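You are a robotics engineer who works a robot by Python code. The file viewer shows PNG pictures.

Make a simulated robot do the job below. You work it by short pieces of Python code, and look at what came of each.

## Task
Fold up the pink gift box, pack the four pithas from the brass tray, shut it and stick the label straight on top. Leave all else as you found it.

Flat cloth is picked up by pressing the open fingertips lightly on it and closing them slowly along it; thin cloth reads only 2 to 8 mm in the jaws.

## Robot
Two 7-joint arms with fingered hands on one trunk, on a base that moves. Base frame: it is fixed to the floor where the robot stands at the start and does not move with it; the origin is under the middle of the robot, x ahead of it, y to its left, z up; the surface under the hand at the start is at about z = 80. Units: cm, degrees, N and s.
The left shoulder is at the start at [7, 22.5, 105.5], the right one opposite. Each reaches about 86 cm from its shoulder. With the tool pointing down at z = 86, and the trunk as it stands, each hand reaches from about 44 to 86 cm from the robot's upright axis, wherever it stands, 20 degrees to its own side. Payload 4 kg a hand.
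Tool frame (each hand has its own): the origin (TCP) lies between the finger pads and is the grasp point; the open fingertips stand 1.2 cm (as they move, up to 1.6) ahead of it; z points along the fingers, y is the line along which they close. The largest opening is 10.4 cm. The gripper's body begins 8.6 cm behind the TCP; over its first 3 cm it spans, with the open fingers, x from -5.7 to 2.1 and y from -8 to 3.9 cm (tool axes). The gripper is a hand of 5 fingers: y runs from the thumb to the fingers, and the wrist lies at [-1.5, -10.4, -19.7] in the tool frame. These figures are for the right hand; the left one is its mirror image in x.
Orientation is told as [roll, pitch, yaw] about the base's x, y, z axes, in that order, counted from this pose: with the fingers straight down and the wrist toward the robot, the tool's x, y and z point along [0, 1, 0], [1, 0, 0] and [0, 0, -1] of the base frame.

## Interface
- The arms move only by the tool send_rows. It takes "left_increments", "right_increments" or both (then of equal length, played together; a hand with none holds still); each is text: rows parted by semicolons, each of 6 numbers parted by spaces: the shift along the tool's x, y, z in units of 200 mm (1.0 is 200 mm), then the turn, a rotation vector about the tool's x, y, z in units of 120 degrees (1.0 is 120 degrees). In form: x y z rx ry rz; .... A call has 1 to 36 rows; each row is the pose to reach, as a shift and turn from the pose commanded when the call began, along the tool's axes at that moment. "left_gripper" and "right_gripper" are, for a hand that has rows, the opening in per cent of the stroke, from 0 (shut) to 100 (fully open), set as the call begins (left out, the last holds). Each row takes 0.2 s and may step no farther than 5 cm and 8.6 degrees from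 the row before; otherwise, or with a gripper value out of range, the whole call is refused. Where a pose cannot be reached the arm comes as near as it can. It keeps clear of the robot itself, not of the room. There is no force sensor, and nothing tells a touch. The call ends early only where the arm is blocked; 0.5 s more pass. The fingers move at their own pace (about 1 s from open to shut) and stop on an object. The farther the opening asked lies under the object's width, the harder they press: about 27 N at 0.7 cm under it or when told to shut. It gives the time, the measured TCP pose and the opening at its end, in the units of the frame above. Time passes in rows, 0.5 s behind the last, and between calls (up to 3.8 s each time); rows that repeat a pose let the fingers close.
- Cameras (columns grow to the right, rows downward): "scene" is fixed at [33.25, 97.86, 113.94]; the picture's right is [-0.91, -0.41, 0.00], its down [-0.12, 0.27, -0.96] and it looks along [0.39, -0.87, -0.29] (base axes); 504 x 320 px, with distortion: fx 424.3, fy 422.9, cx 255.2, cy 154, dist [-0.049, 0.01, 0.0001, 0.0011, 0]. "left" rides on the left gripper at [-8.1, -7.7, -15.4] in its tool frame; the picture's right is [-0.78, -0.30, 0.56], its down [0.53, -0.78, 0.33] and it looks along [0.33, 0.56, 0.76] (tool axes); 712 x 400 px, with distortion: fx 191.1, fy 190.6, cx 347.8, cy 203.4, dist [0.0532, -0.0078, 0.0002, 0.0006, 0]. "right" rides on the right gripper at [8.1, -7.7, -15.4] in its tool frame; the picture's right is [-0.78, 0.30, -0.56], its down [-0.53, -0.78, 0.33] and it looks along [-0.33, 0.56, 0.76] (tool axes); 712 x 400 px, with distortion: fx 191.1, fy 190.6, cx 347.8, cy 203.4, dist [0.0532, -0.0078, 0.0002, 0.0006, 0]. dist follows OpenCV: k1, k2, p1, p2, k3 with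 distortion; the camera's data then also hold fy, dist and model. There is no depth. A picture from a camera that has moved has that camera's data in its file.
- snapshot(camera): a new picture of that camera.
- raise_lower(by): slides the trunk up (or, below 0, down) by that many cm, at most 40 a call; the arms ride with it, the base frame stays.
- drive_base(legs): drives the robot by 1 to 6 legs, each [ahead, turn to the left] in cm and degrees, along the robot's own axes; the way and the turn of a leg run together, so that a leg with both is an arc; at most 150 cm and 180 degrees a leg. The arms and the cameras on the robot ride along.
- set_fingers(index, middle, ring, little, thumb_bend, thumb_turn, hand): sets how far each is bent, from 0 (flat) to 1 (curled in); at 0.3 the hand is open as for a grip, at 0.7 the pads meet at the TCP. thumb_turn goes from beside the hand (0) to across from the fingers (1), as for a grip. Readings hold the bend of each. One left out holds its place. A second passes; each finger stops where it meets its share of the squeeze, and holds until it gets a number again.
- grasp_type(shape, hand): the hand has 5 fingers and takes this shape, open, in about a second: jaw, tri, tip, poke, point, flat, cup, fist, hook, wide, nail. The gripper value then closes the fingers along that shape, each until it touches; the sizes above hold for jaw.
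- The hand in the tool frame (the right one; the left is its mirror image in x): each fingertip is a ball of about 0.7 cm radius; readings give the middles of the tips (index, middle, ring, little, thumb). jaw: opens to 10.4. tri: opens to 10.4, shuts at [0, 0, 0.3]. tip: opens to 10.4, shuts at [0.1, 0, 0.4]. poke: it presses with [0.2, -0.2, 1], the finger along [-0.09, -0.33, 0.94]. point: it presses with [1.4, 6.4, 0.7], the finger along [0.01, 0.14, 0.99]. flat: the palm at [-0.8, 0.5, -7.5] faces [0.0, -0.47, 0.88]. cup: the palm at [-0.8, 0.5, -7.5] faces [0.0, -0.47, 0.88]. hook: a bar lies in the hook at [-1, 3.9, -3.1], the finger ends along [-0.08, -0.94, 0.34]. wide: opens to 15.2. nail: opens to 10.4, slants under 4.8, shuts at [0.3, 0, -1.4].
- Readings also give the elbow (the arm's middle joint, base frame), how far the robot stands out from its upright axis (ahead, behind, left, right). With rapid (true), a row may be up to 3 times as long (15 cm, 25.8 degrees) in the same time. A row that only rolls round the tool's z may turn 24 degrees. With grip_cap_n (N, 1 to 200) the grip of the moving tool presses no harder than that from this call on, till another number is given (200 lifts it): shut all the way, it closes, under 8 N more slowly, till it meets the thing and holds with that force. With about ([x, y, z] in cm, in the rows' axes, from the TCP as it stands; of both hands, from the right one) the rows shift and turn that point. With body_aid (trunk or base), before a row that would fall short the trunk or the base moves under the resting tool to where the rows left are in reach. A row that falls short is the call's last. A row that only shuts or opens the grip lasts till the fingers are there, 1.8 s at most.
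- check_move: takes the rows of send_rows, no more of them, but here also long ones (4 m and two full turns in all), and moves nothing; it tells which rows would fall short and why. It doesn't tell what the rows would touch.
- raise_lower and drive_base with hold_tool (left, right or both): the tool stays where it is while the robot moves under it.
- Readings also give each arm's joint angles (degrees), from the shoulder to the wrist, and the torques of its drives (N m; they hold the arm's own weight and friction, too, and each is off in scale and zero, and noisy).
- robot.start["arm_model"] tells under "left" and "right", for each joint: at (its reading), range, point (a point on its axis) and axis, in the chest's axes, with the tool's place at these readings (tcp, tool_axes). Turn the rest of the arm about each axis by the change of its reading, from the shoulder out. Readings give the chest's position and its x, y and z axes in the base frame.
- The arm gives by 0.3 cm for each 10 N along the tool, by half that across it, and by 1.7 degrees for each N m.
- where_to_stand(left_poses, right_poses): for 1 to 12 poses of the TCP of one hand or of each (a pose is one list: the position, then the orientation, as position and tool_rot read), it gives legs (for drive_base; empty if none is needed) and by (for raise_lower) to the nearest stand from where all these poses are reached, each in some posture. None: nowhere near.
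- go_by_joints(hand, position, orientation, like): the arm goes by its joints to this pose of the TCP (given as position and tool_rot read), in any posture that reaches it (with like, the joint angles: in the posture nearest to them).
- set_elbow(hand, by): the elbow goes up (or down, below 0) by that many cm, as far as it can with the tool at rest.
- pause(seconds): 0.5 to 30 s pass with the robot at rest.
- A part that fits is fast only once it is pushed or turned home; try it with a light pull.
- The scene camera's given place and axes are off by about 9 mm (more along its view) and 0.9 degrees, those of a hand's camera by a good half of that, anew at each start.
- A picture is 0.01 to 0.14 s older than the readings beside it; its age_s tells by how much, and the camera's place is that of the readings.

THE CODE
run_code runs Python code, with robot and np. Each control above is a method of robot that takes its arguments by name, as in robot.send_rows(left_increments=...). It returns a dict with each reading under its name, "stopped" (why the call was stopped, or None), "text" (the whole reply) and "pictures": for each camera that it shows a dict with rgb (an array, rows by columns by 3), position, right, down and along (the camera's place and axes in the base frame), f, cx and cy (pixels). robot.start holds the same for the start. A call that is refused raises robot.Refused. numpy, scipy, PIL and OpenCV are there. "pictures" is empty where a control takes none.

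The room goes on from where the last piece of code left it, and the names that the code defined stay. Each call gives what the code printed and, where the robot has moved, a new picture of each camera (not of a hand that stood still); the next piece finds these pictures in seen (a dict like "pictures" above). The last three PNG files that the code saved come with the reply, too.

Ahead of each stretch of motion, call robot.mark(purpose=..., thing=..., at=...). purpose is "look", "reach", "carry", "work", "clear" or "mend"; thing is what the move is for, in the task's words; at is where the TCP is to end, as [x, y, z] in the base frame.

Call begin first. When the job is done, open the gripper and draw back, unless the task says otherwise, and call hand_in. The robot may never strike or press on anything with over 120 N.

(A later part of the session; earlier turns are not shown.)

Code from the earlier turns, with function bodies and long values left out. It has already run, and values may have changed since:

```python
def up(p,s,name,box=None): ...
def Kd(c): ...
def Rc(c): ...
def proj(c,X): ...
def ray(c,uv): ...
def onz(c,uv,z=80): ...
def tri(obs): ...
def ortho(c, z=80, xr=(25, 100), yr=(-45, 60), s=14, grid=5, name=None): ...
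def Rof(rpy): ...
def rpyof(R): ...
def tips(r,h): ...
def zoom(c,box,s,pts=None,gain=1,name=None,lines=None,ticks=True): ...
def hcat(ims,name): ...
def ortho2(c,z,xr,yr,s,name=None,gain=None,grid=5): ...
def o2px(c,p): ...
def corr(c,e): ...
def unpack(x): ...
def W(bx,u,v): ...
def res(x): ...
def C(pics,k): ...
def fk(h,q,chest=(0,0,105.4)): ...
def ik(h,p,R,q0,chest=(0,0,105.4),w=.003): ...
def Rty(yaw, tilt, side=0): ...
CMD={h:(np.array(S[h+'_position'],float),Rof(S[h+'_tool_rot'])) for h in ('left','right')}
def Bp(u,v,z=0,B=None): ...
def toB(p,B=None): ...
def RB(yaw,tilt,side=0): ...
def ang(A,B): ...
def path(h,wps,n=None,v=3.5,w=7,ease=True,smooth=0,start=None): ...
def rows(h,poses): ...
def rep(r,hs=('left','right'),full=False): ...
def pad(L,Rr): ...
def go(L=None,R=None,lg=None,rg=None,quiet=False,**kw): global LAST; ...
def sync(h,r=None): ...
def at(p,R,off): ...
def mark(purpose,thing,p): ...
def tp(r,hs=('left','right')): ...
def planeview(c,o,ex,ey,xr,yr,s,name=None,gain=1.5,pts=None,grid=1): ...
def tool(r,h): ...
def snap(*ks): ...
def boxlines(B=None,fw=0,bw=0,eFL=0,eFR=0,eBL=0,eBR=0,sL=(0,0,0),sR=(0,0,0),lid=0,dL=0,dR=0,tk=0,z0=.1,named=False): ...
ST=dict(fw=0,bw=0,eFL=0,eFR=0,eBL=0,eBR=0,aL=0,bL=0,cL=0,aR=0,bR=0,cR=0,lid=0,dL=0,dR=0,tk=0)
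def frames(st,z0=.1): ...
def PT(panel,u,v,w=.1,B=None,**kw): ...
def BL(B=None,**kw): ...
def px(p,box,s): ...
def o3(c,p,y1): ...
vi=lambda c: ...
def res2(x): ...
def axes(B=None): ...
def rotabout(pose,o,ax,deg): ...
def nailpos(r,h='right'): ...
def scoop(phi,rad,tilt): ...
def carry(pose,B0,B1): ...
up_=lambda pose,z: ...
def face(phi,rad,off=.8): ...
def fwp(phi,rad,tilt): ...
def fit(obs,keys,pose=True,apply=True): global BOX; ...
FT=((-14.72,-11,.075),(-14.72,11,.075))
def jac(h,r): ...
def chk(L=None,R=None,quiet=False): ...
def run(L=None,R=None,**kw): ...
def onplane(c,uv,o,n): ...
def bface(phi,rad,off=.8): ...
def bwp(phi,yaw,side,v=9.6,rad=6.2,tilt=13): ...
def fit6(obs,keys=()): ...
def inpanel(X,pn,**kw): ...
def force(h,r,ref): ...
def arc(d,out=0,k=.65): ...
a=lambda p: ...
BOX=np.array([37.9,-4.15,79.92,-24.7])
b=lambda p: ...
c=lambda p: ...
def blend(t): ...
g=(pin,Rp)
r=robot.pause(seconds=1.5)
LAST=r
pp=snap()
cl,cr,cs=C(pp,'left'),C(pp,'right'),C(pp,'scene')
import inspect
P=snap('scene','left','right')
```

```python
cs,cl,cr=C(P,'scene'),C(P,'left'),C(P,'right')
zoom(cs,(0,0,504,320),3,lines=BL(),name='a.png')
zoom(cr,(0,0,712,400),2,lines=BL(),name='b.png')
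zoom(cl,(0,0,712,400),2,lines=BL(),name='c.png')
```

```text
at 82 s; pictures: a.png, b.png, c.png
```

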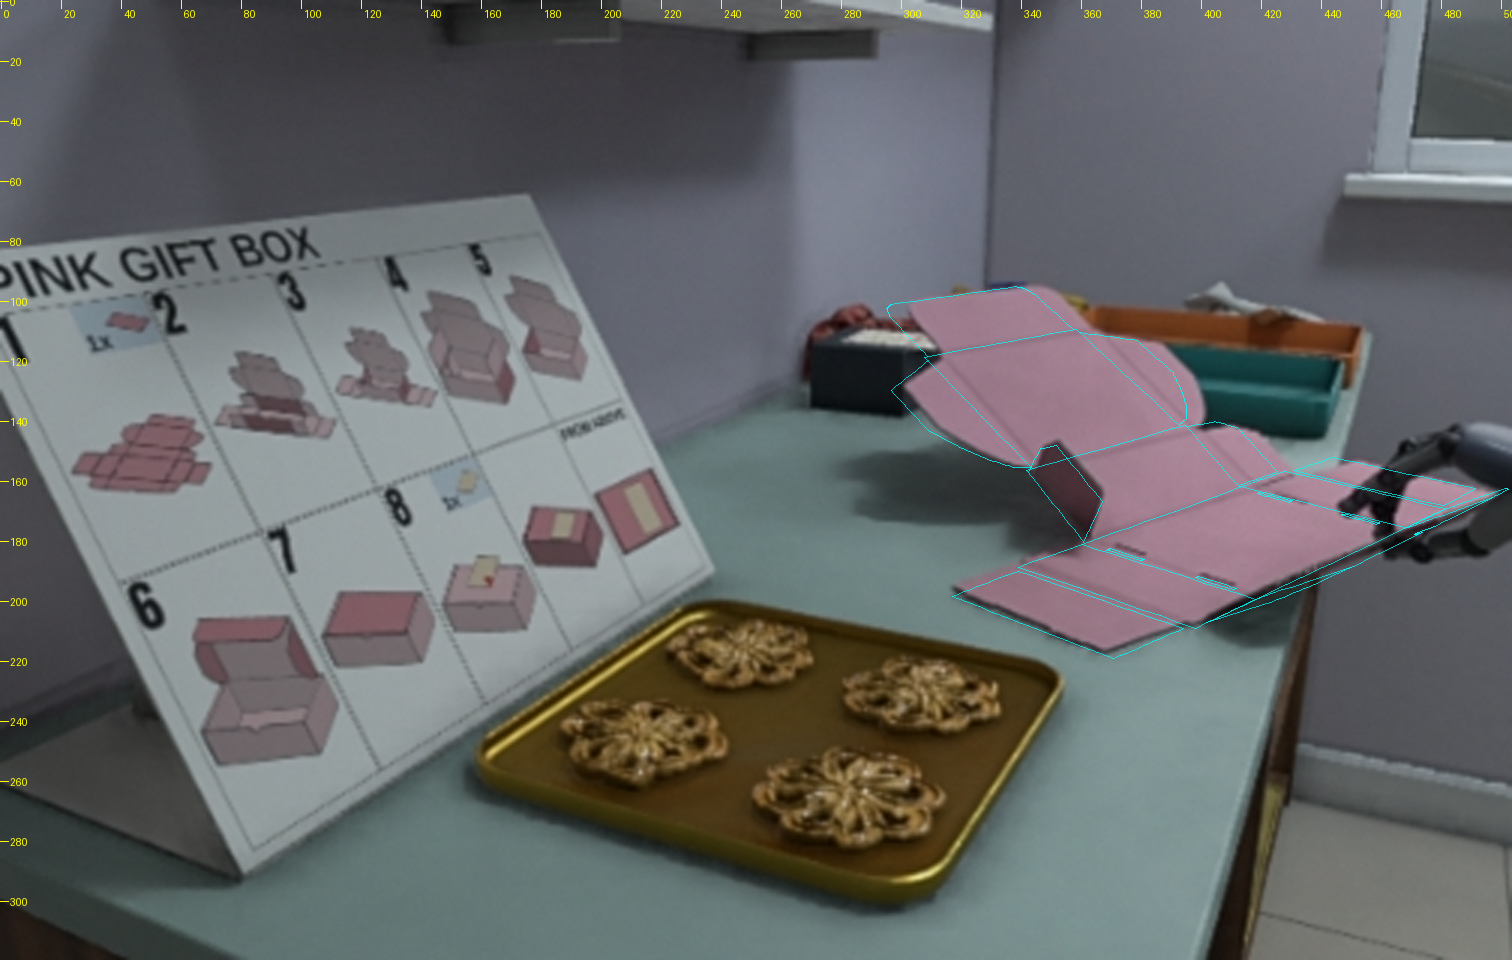

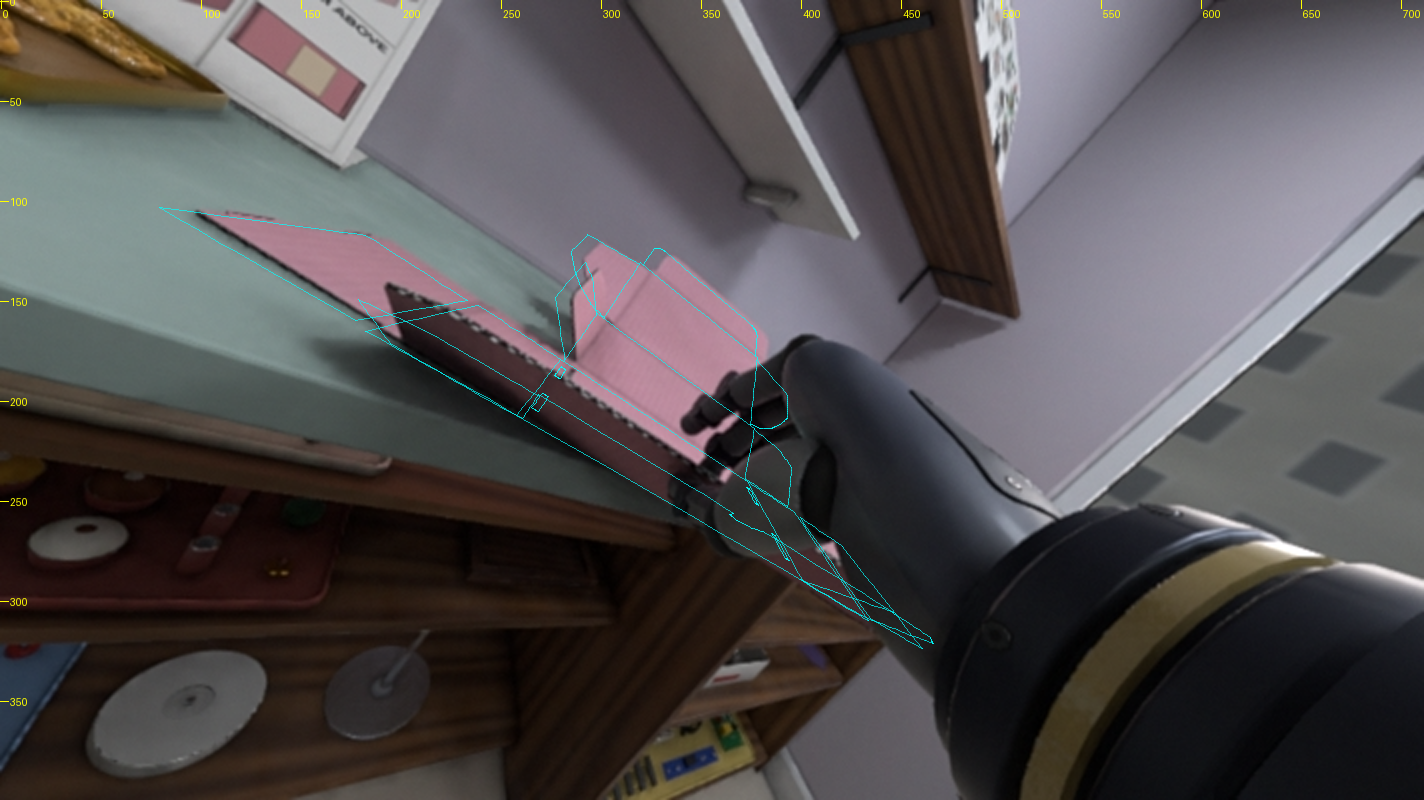

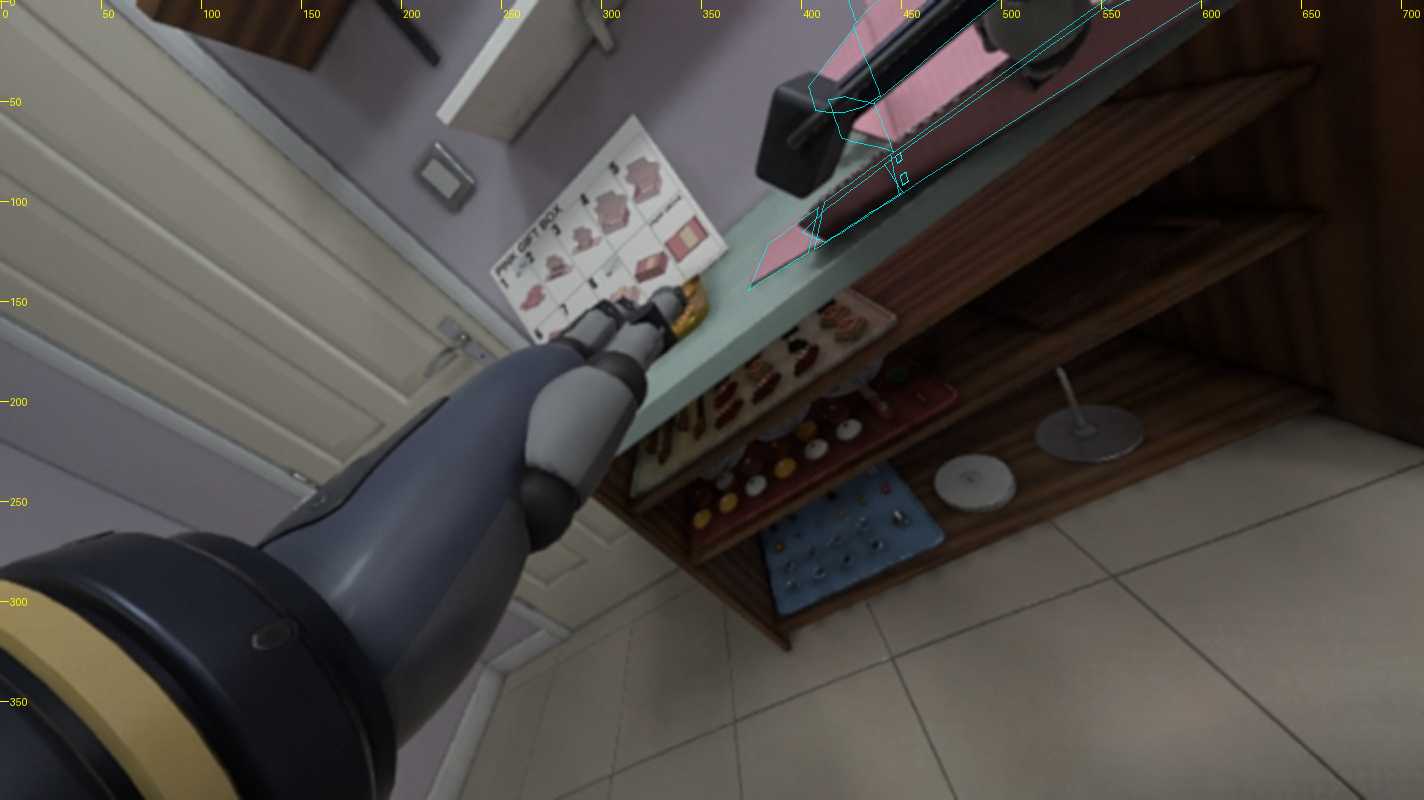

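```python
r=robot.snapshot(camera='right');print(r['text'][:2500])
zoom(cs,(290,85,504,225),7,name='a.png',gain=1.3)
zoom(cr,(80,90,440,300),4,name='b.png',gain=1.4)
zoom(cl,(360,0,620,160),5,name='c.png',gain=1.5)
```

```text
taken
at 82 s; pictures: a.png, b.png, c.png
```

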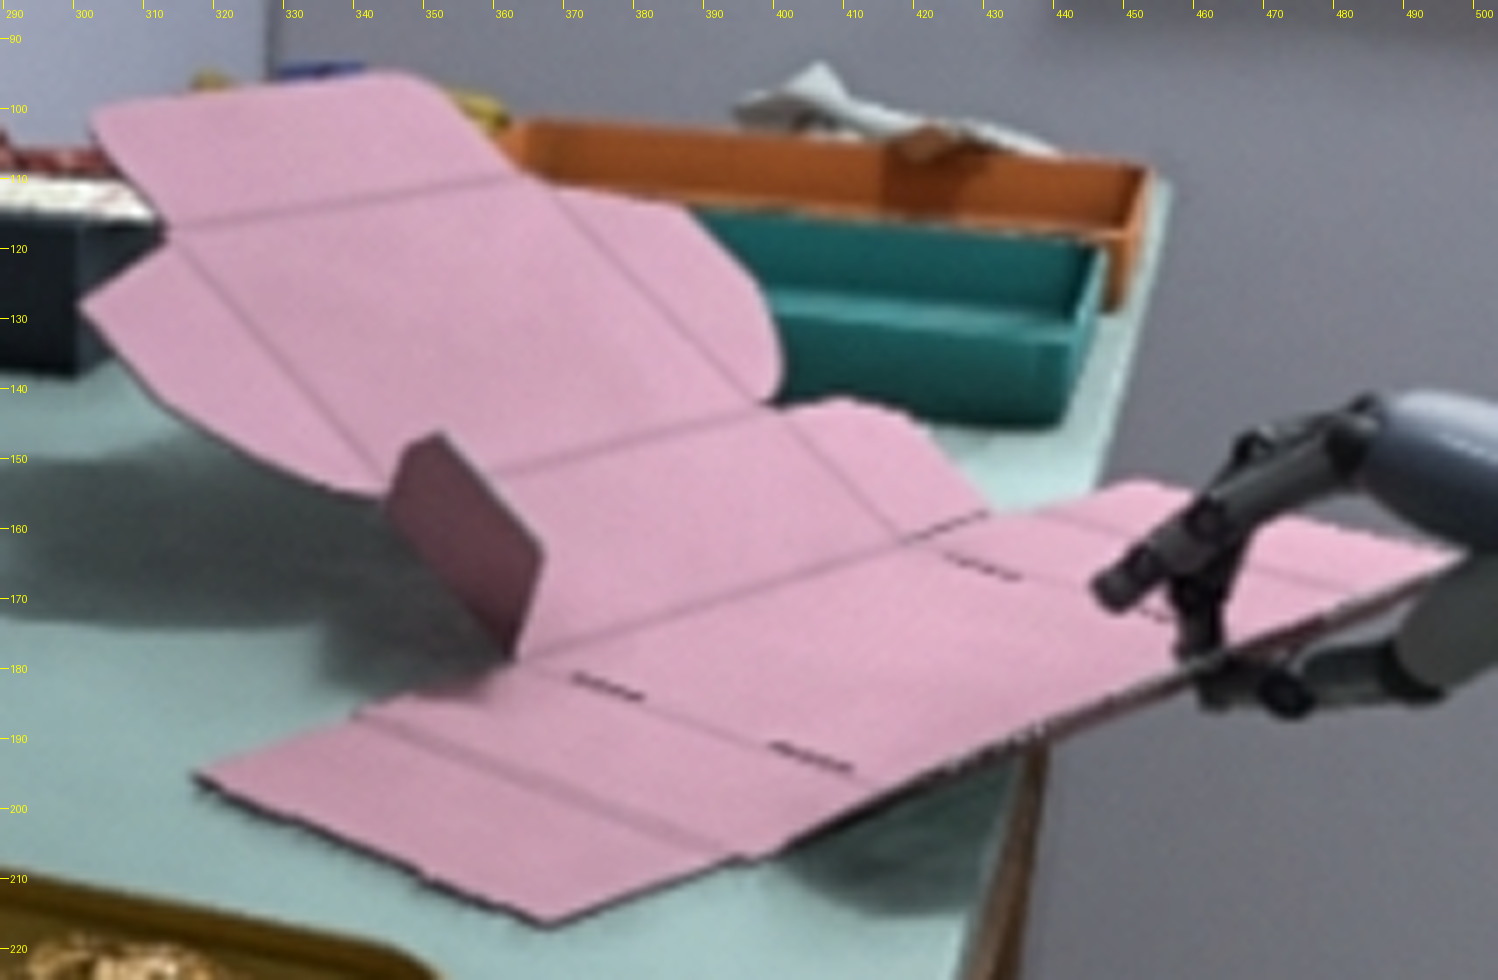

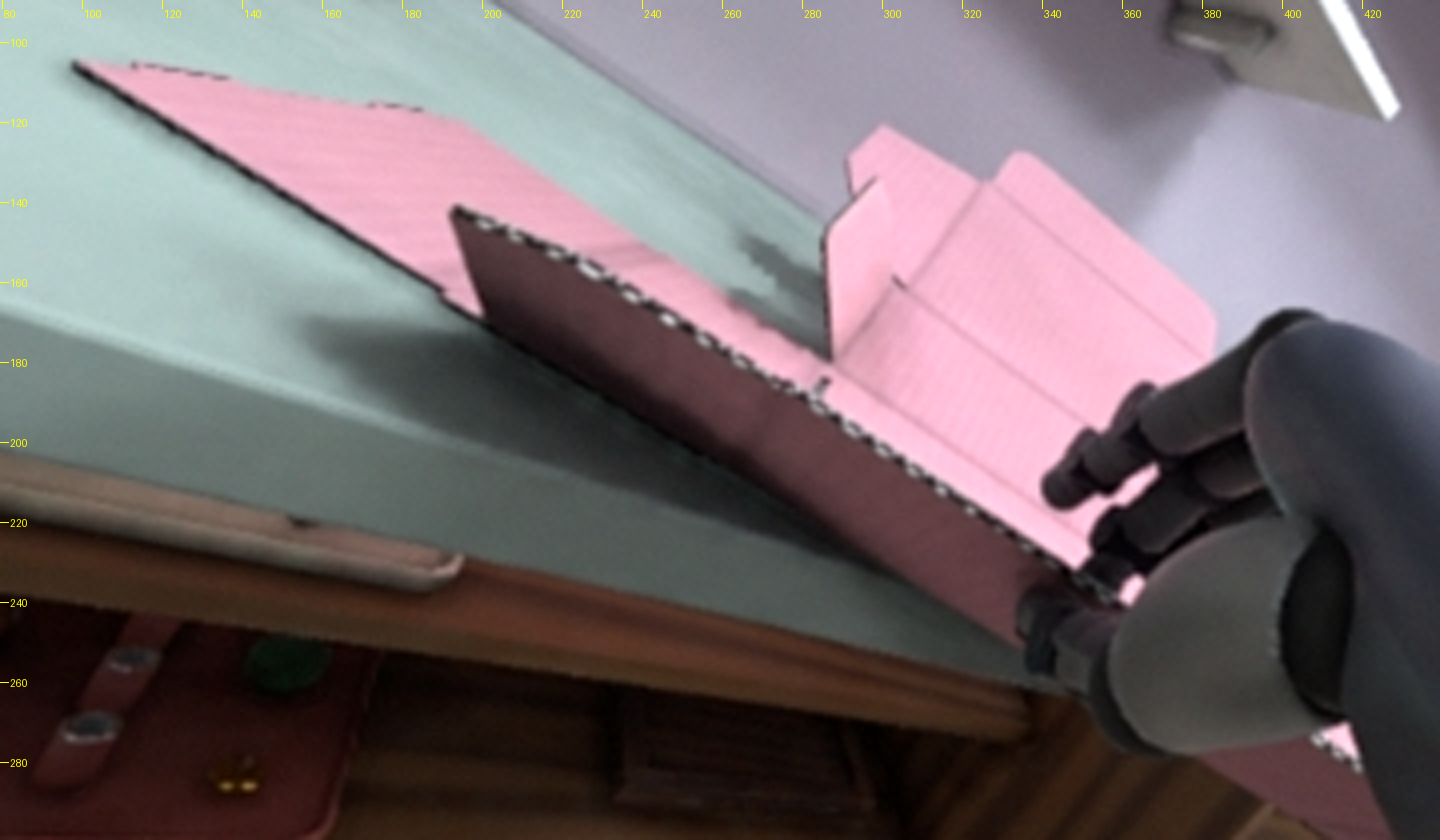

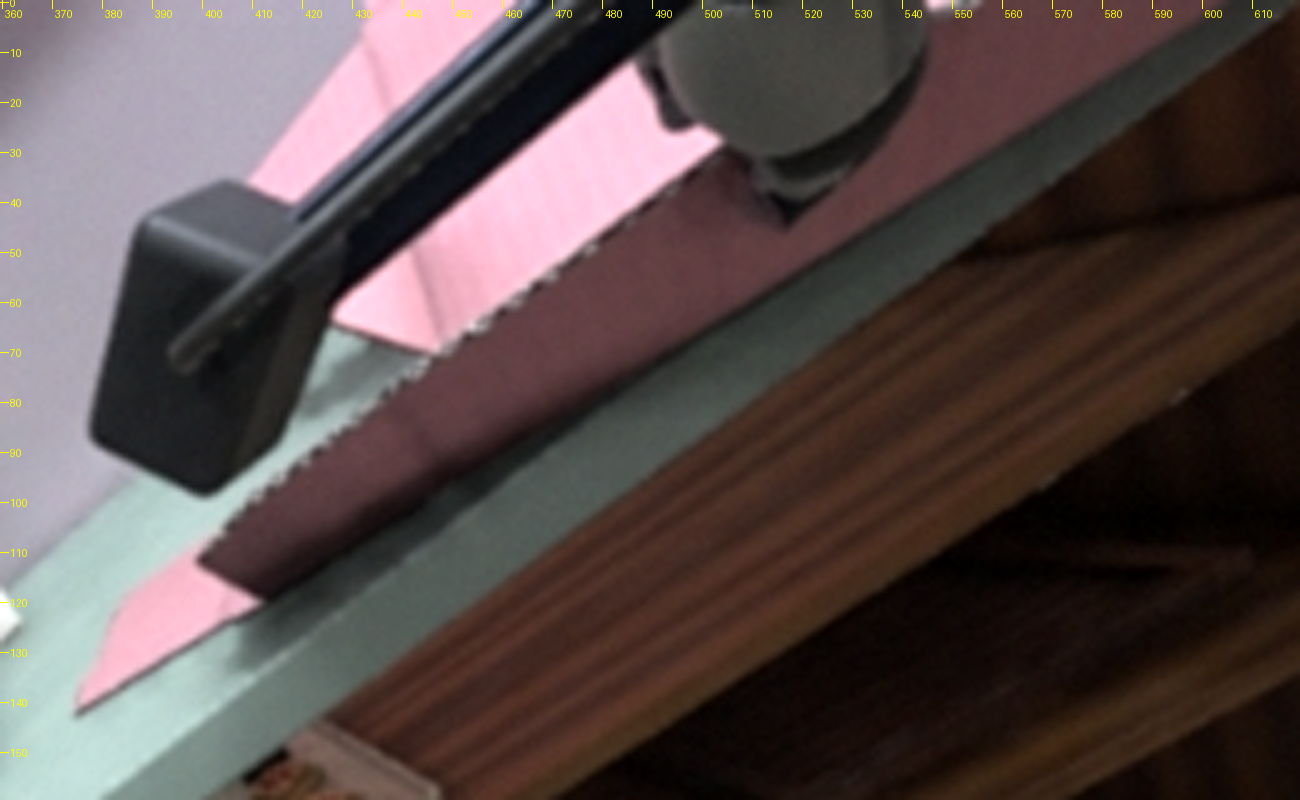

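```python
S=lambda x,y:px((x,y),(290,85),7);Rr_=lambda x,y:px((x,y),(80,90),4);Lc=lambda x,y:px((x,y),(360,0),5)
obs=[(cs,'iwL',(6.6,27.15),S(192,777)),(cs,'iwL',(-6.6,27.15),S(550,925)),(cs,'base',(7.25,11.4),S(513,660)),(cs,'base',(7.25,-11.4),S(908,541)),
(cs,'lid',(28.8,10.55),S(170,236)),(cs,'lid',(14.74,-10.7),S(785,407)),(cs,'lid',(14.74,10.7),S(385,494)),(cs,'base',(3.8,11),S(608,687)),(cs,'base',(-3.8,11),S(811,757)),(cs,'base',(3.8,-11),S(982,566)),
(cr,'iwL',(-6.6,27.15),Rr_(73,66)),(cr,'base',(7.25,11.4),Rr_(833,362)),(cr,'lid',(28.8,10.55),Rr_(990,182)),(cr,'eFL',(-14.72,18.05),Rr_(452,209)),(cr,'fw',FT,Rr_(1000,515)),(cl,'fw',FT,Lc(600,235)),(cl,'iwL',(-6.6,27.15),Lc(75,714)),(cl,'eFL',(-14.72,18.05),Lc(197,558))]
B_,k_=fit(obs,['fw','bw','lid'],apply=False)
x6=fit6(obs,['fw','bw','lid'])
rep(LAST,['right'])
```

```text
box [ 37.04  -4.77  79.92 -27.59] {'fw': 41.2, 'bw': 35.1, 'lid': -2.3} res [0.8, 0.6, 1.0, 1.1, 1.6, 3.4, 1.6, 0.7, 0.5, 0.6, 4.2, 3.6, 0.6, 9.8, 2.7, 0.5, 2.3, 5.5]
[ 37.04  -4.7   79.91   0.56  -1.45 -27.58  43.25  31.77  -0.64] [ 1.5  0.6  0.6  1.1  1.9  3.8  1.2  0.2  0.6  0.6  2.6  2.1  0.4 10.4  3.3  0.2  1.9  5.8]
t 82.2 chest [-15.89, 0.04, 115.51]
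right pos [28.18  4.03 83.91] err [-0.18  0.05  0.16] rot err [-0.29  0.24  0.34] open 2.83 jaw elbow [4.57, -18.9, 85.24]
   q [23.3, -3.0, -79.7, 97.2, -62.2, -110.6, 78.7] tq [6.85, -6.72, 1.67, 4.24, -0.51, 0.38, 0.15]
   bend [0.47, 0.7, 0.58, 0.46, 0.65, 1.0] tips [[0.51, 3.27, 0.85], [-1.1, 0.69, 0.46], [-2.66, 2.46, 0.0], [-4.19, 4.04, -1.14], [0.14, -0.53, 0.04]]
   tips in box [[-9.13, 3.9, 5.64], [-11.25, 2.27, 4.14], [-10.28, 0.73, 5.71], [-9.93, -0.79, 7.64], [-12.43, 3.5, 3.59]]
at 82 s; pictures: none, as the robot has not moved
```

```python
BOX=B_.copy();ST.update(fw=41.,bw=36.,lid=-4.)
mark('reach','pink gift box front wall',CMD['right'][0])
r=robot.set_fingers(index=0.72,hand='right');LAST=r;rep(r,['right'])
P=snap('scene','left','right');cs,cl,cr=C(P,'scene'),C(P,'left'),C(P,'right')
zoom(cs,(290,85,504,225),7,name='a.png',gain=1.3,lines=BL())
zoom(cr,(80,90,440,300),4,name='b.png',gain=1.4,lines=BL())
```

```text
t 83.2 chest [-15.87, 0.04, 115.51]
right pos [28.21  4.06 83.9 ] err [-0.15  0.08  0.15] rot err [-0.22  0.21  0.41] open 0.01 fingers elbow [4.57, -18.9, 85.24]
   q [23.3, -3.0, -79.6, 97.2, -62.2, -110.5, 78.7] tq [6.99, -6.28, 1.94, 3.87, -0.56, 0.2, 0.08]
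   bend [0.7, 0.7, 0.58, 0.46, 0.65, 1.0] tips [[0.61, 0.85, 0.4], [-1.08, 0.6, 0.46], [-2.66, 2.46, 0.0], [-4.19, 4.04, -1.14], [0.12, -0.6, 0.12]]
   tips in box [[-11.06, 4.39, 4.28], [-11.11, 2.69, 4.07], [-10.01, 1.17, 5.7], [-9.58, -0.33, 7.62], [-12.27, 3.83, 3.48]]
at 83 s; pictures: scene, right, a.png, b.png
```

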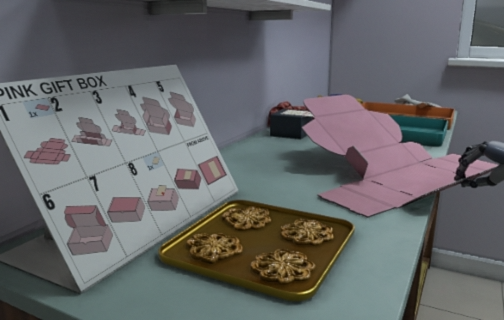

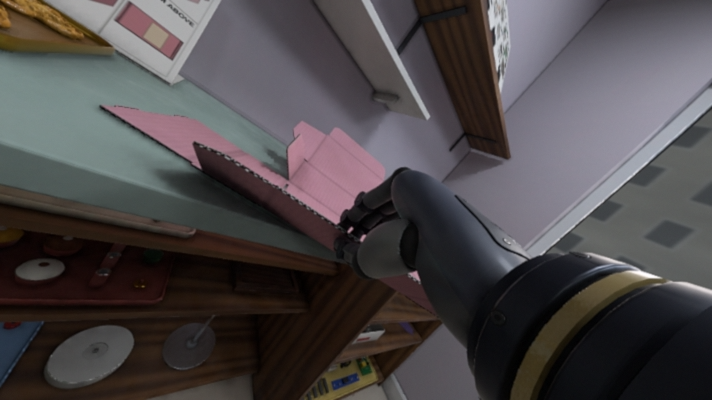

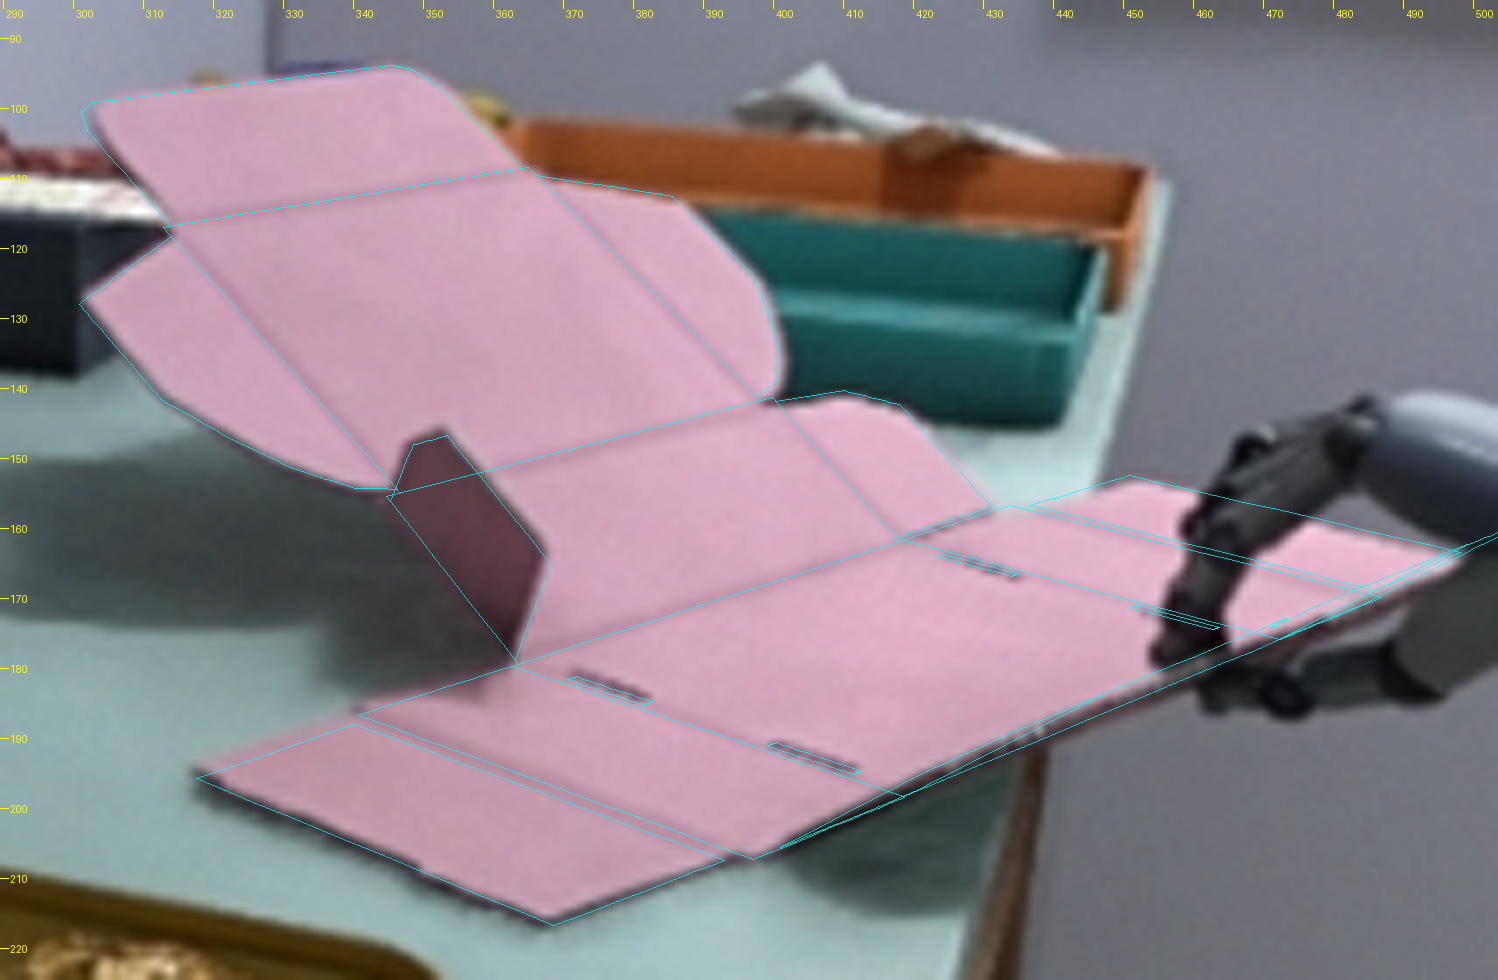

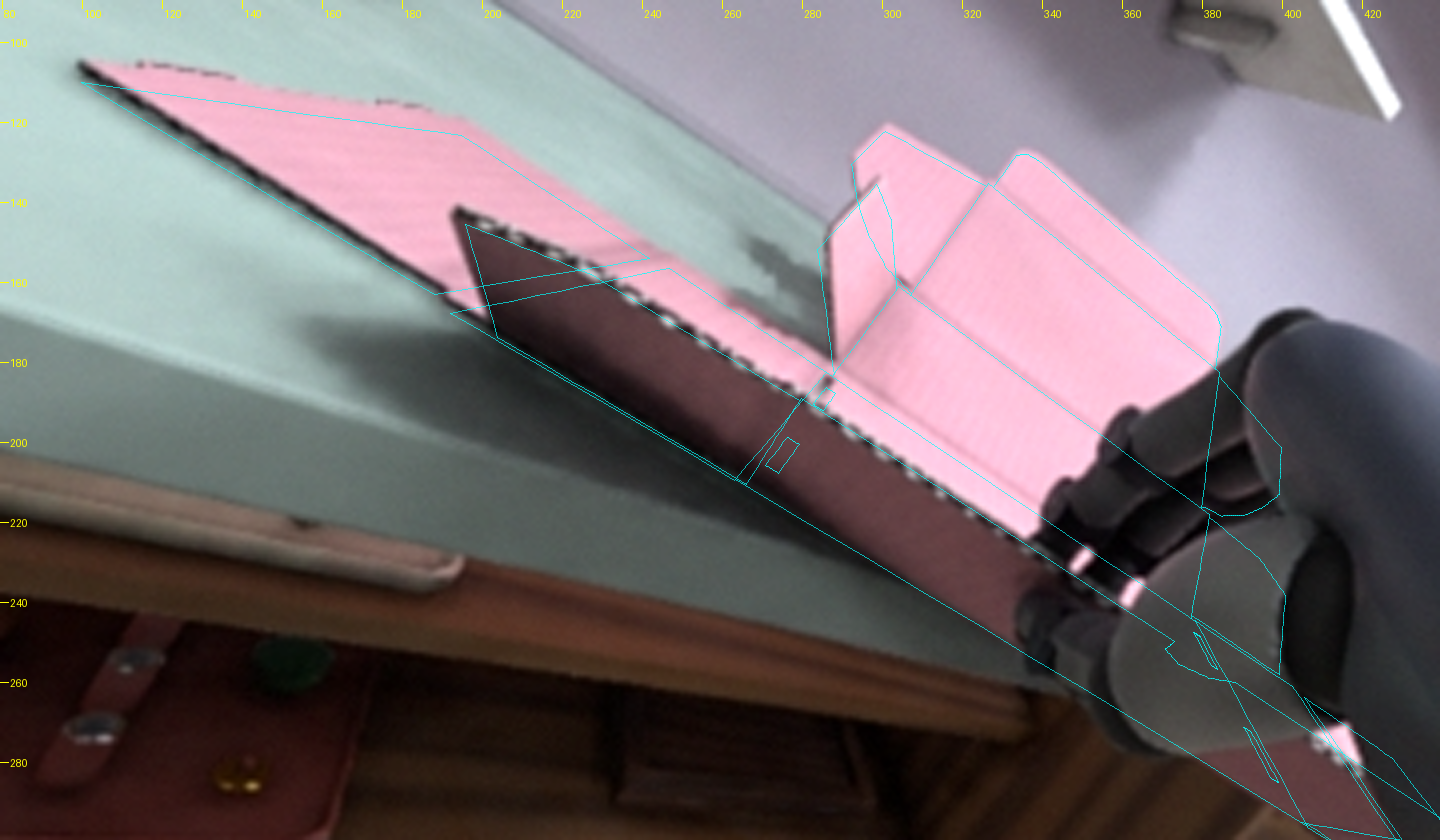

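```python
g=CMD['right'];B1=np.array([43.5,3.0,79.92,88.15])
n=19
wt=np.ones(n);wt[0]=.5;wt[-1]=.35;wt[-2]=.75;tt=np.cumsum(wt)/wt.sum()
pT=[carry(g,BOX,blend(t)) for t in tt]
print(chk(R=pT))
q=np.array(LAST['right_joint angles']);ch=np.array(LAST['chest position'])
for i,(p,R) in enumerate(pT):
    q,e=ik('right',p,R,q,ch);a,Bm,J=fk('right',q,ch)
    if i%3==0:print(i,np.round(p,1),'wrist',np.round(p+R@[-1.5,-10.4,-19.7],1),np.round(q),round(e,2),'step',round(ang(pT[i-1][1],R),1) if i else '')
allp=np.concatenate([np.concatenate([np.array(l) for l in BL(blend(t))]) for t in tt])
low=allp[allp[:,2]<86];print('low extents',low.min(0),low.max(0));print('all',allp.min(0),allp.max(0))
```

```text
19 rows: every row is in reach
True
0 [28.2  3.7 83.7] wrist [ 8.  10.2 90.7] [  23.   -0.  -80.  100.  -61. -108.   79.] 0.0 step 
3 [27.7  1.4 83.7] wrist [ 6.5  0.7 90.7] [ 25.  17. -84. 116. -54. -93.  79.] 0.0 step 6.6
6 [28.5 -1.4 83.7] wrist [ 8.8 -9.2 90.7] [ 32.  36. -86. 125. -46. -69.  86.] 0.0 step 6.6
9 [30.8 -4.2 83.7] wrist [ 14.9 -18.3  90.7] [ 40.  51. -85. 122. -46. -36.  98.] 0.0 step 6.6
12 [33.7 -6.7 83.7] wrist [ 23.4 -25.3  90.7] [ 25.  50. -54. 108. -54.  10. 102.] 0.0 step 6.6
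15 [36.7 -8.2 83.7] wrist [ 33.4 -29.2  90.7] [ 33.  42. -48.  86. -45.  46.  91.] 0.0 step 6.6
18 [39.4 -8.6 83.7] wrist [ 41.1 -29.8  90.7] [ 44.  33. -51.  64. -44.  69.  85.] 0.0 step 2.3
low extents [ 15.58 -32.    80.02] [71.42 26.21 85.57]
all [ 15.58 -32.    80.02] [73.68 34.65 95.58]
at 83 s; pictures: scene
```

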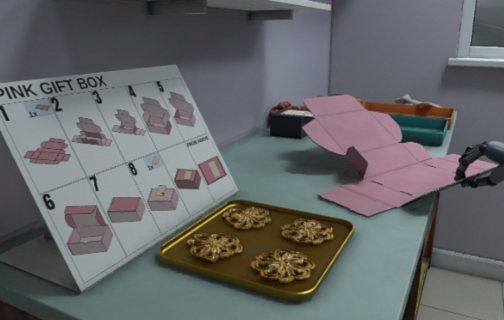

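```python
mark('work','pink gift box (turn it on the table)',pT[-1][0])
r=go(R=pT);B0=BOX.copy();BOX=B1.copy()
P=snap('scene','left','right');cs,cl,cr=C(P,'scene'),C(P,'left'),C(P,'right')
zoom(cs,(230,70,504,280),5,name='a.png',gain=1.3,lines=BL())
zoom(cr,(0,0,712,400),2,name='b.png',gain=1.3,lines=BL())
zoom(cl,(300,0,712,230),3,name='c.png',gain=1.3,lines=BL())
```

```text
t 87.5 chest [-15.87, 0.09, 115.62]
right pos [39.1  -8.74 84.09] err [-0.29 -0.12  0.34] rot err [ 0.4  -0.28 -0.04] open 0.01 fingers elbow [11.33, -38.6, 95.01]
   q [41.4, 31.6, -44.7, 65.4, -49.0, 70.9, 87.3] tq [13.56, 4.28, 3.97, 2.96, 0.6, 0.34, -0.04]
   bend [0.71, 0.73, 0.58, 0.46, 0.67, 1.0] tips [[0.56, 0.67, 0.29], [-0.98, 0.0, 0.16], [-2.66, 2.46, 0.0], [-4.19, 4.04, -1.14], [0.6, -0.72, 0.12]]
   tips in box [[2.85, -2.23, 4.43], [4.48, -2.01, 4.06], [5.17, 0.23, 5.9], [6.35, 1.24, 7.83], [3.34, -3.23, 3.58]]
at 87 s; pictures: scene, right, a.png, b.png, c.png
```

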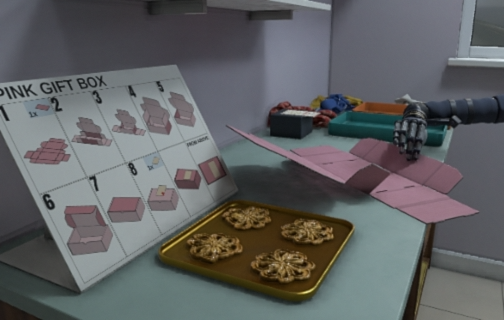

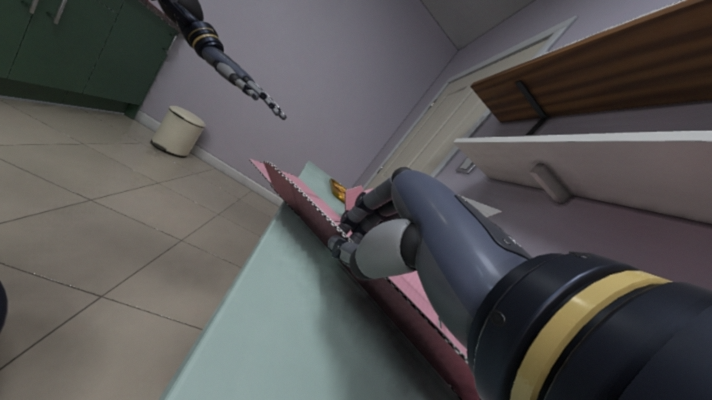

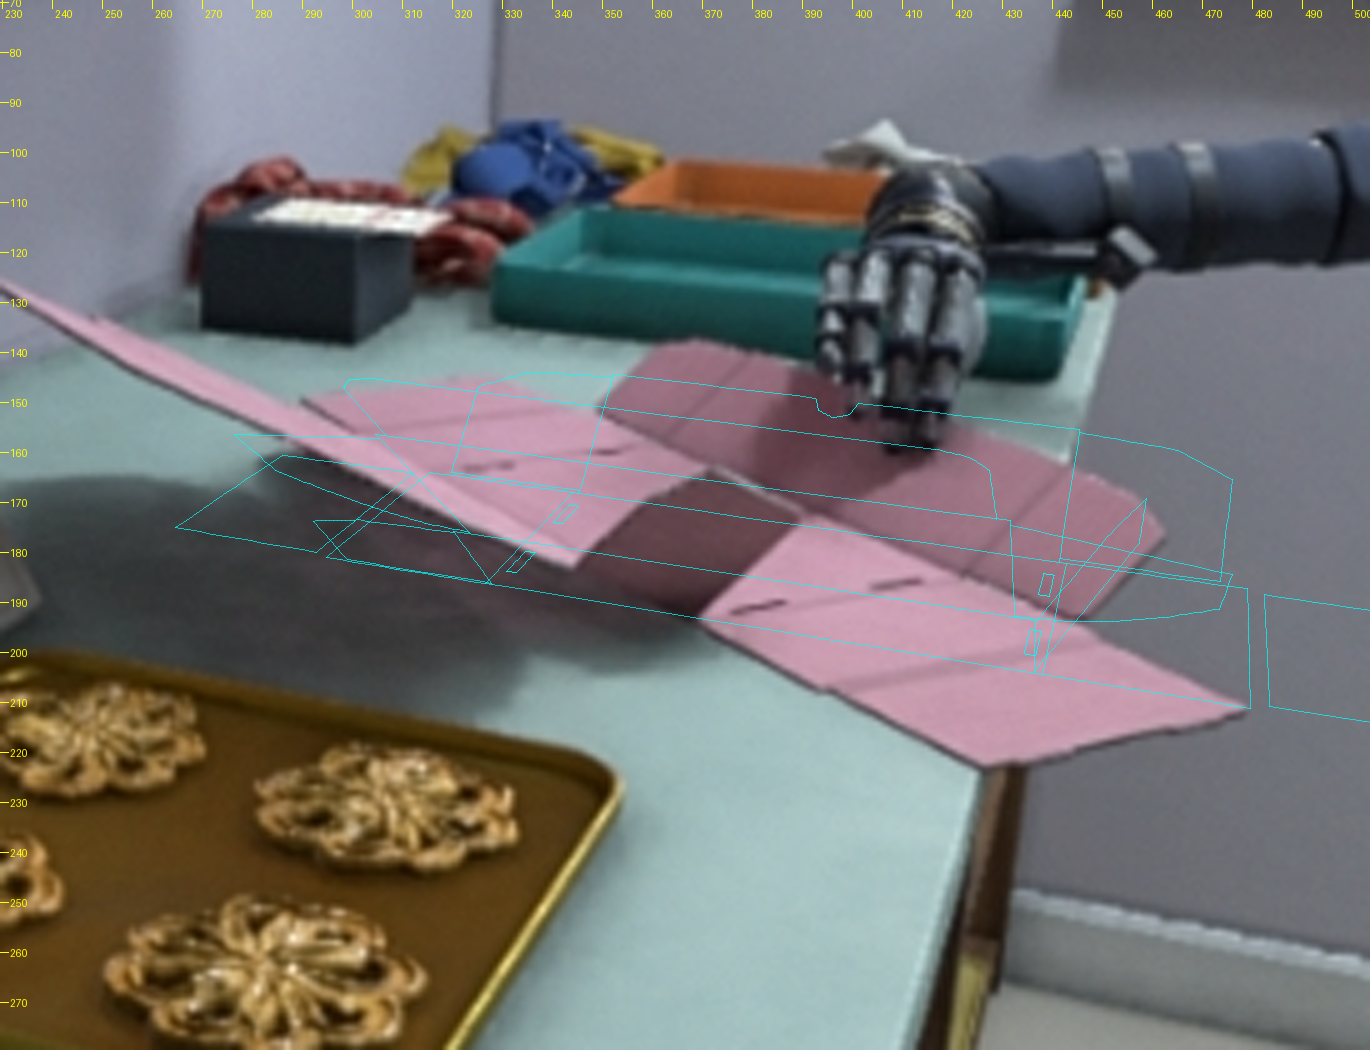

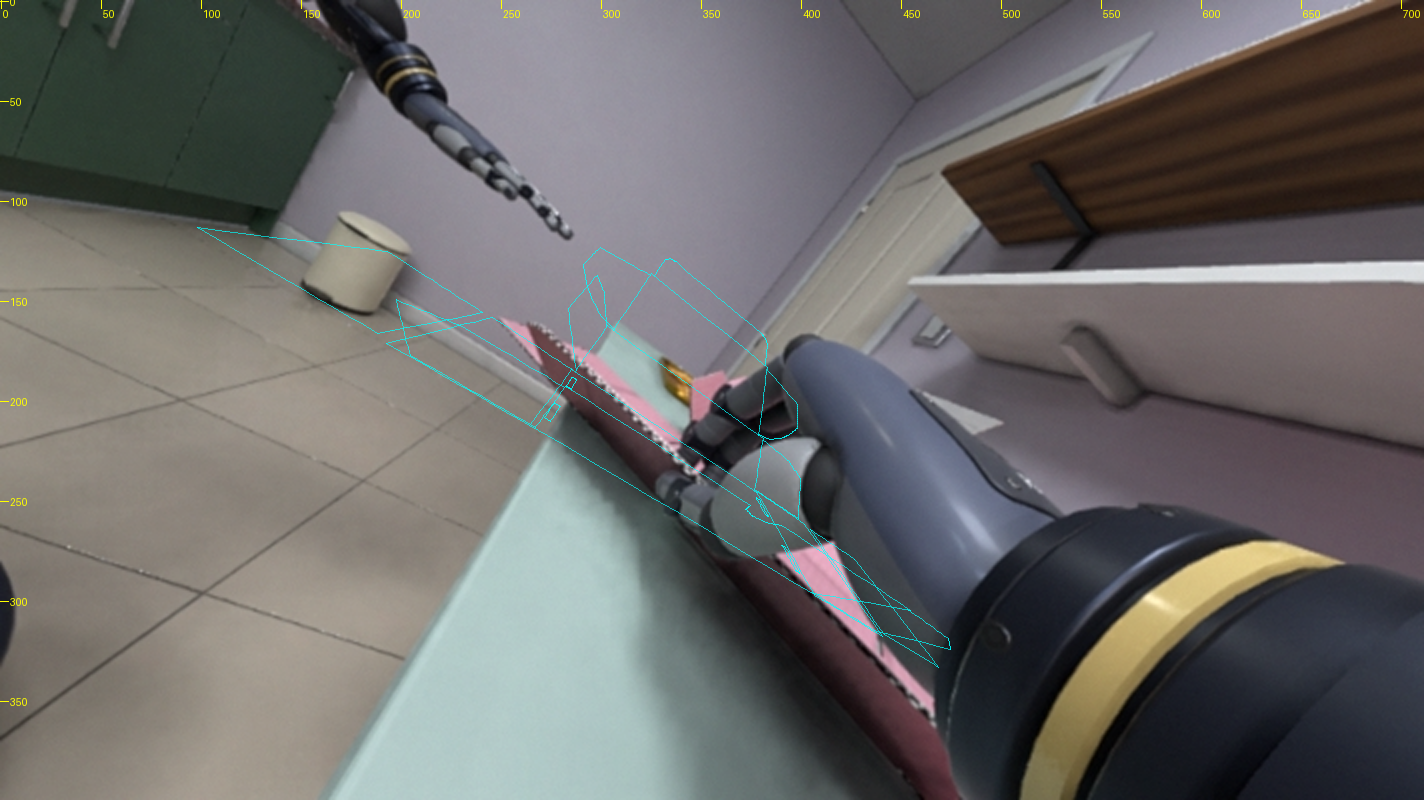

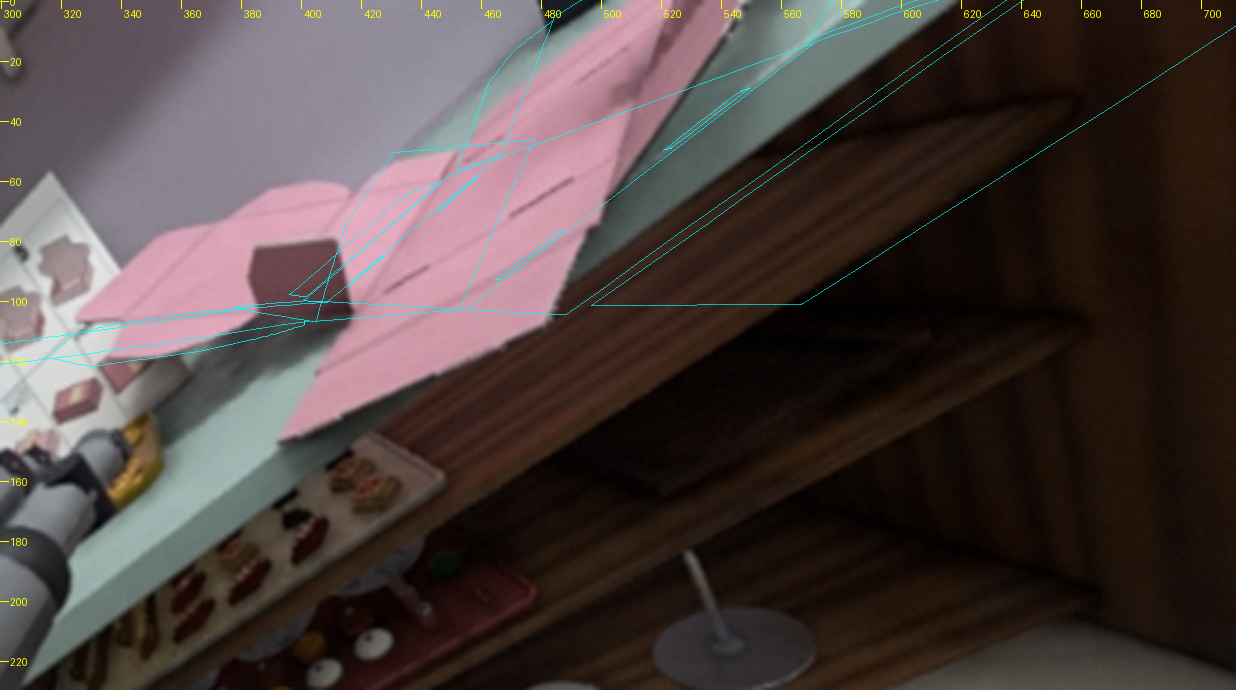

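```python
S=lambda x,y:px((x,y),(230,70),5);Lc=lambda x,y:px((x,y),(300,0),3);Rr_=lambda x,y:px((x,y),(0,0),2)
BOX=np.array([49,-3,79.92,45.])
obs=[(cs,'iwL',(6.6,27.15),S(985,766)),(cs,'iwL',(-6.6,27.15),S(1248,709)),(cs,'base',(7.25,11.4),S(700,618)),(cs,'base',(-7.25,-11.4),S(667,449)),
(cs,'base',(3.8,11),S(758,607)),(cs,'base',(-3.8,11),S(896,585)),(cs,'base',(3.8,-11),S(490,467)),(cs,'base',(-3.8,-11),S(600,452)),(cs,'iwR',(6.6,-27.15),S(301,401)),(cs,'fw',(-14.72,-11.28),S(752,353)),(cs,'fw',(-14.72,11.28),S(1072,466)),
(cl,'iwL',(6.6,27.15),Lc(279,440)),(cl,'iwL',(-6.6,27.15),Lc(546,322)),(cl,'base',(3.8,11),Lc(406,280)),(cl,'base',(-3.8,11),Lc(542,198)),(cl,'base',(7.25,11.4),Lc(354,318)),(cl,'lid',(28.8,10.55),Lc(150,300))]
obs=obs[:-1]
B_,k_=fit(obs,['fw']);x6=fit6(obs,['fw'])
zoom(cs,(200,70,504,280),5,name='a.png',gain=1.3,lines=BL())
zoom(cl,(300,0,712,230),3,name='c.png',gain=1.3,lines=BL())
rep(LAST,['right'])
```

```text
box [49.24 -2.12 79.92 47.34] {'fw': 38.0} res [1.3, 1.1, 1.5, 2.2, 0.7, 0.3, 0.8, 1.7, 0.8, 0.4, 0.2, 1.2, 1.4, 0.7, 0.9, 2.3]
[49.19 -2.04 79.99  0.38 -0.37 47.38 38.28] [0.1 0.2 0.8 2.  0.3 0.2 0.7 1.8 0.6 0.4 0.3 1.  0.1 0.  0.3 2.5]
t 87.5 chest [-15.87, 0.09, 115.62]
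right pos [39.1  -8.74 84.09] err [-0.29 -0.12  0.34] rot err [ 0.4  -0.28 -0.04] open 0.01 fingers elbow [11.33, -38.6, 95.01]
   q [41.4, 31.6, -44.7, 65.4, -49.0, 70.9, 87.3] tq [13.56, 4.28, 3.97, 2.96, 0.6, 0.34, -0.04]
   bend [0.71, 0.73, 0.58, 0.46, 0.67, 1.0] tips [[0.56, 0.67, 0.29], [-0.98, 0.0, 0.16], [-2.66, 2.46, 0.0], [-4.19, 4.04, -1.14], [0.6, -0.72, 0.12]]
   tips in box [[-11.63, 3.84, 4.43], [-10.99, 2.33, 4.06], [-8.64, 2.24, 5.9], [-7.36, 1.36, 7.83], [-12.46, 3.11, 3.58]]
at 87 s; pictures: a.png, c.png
```

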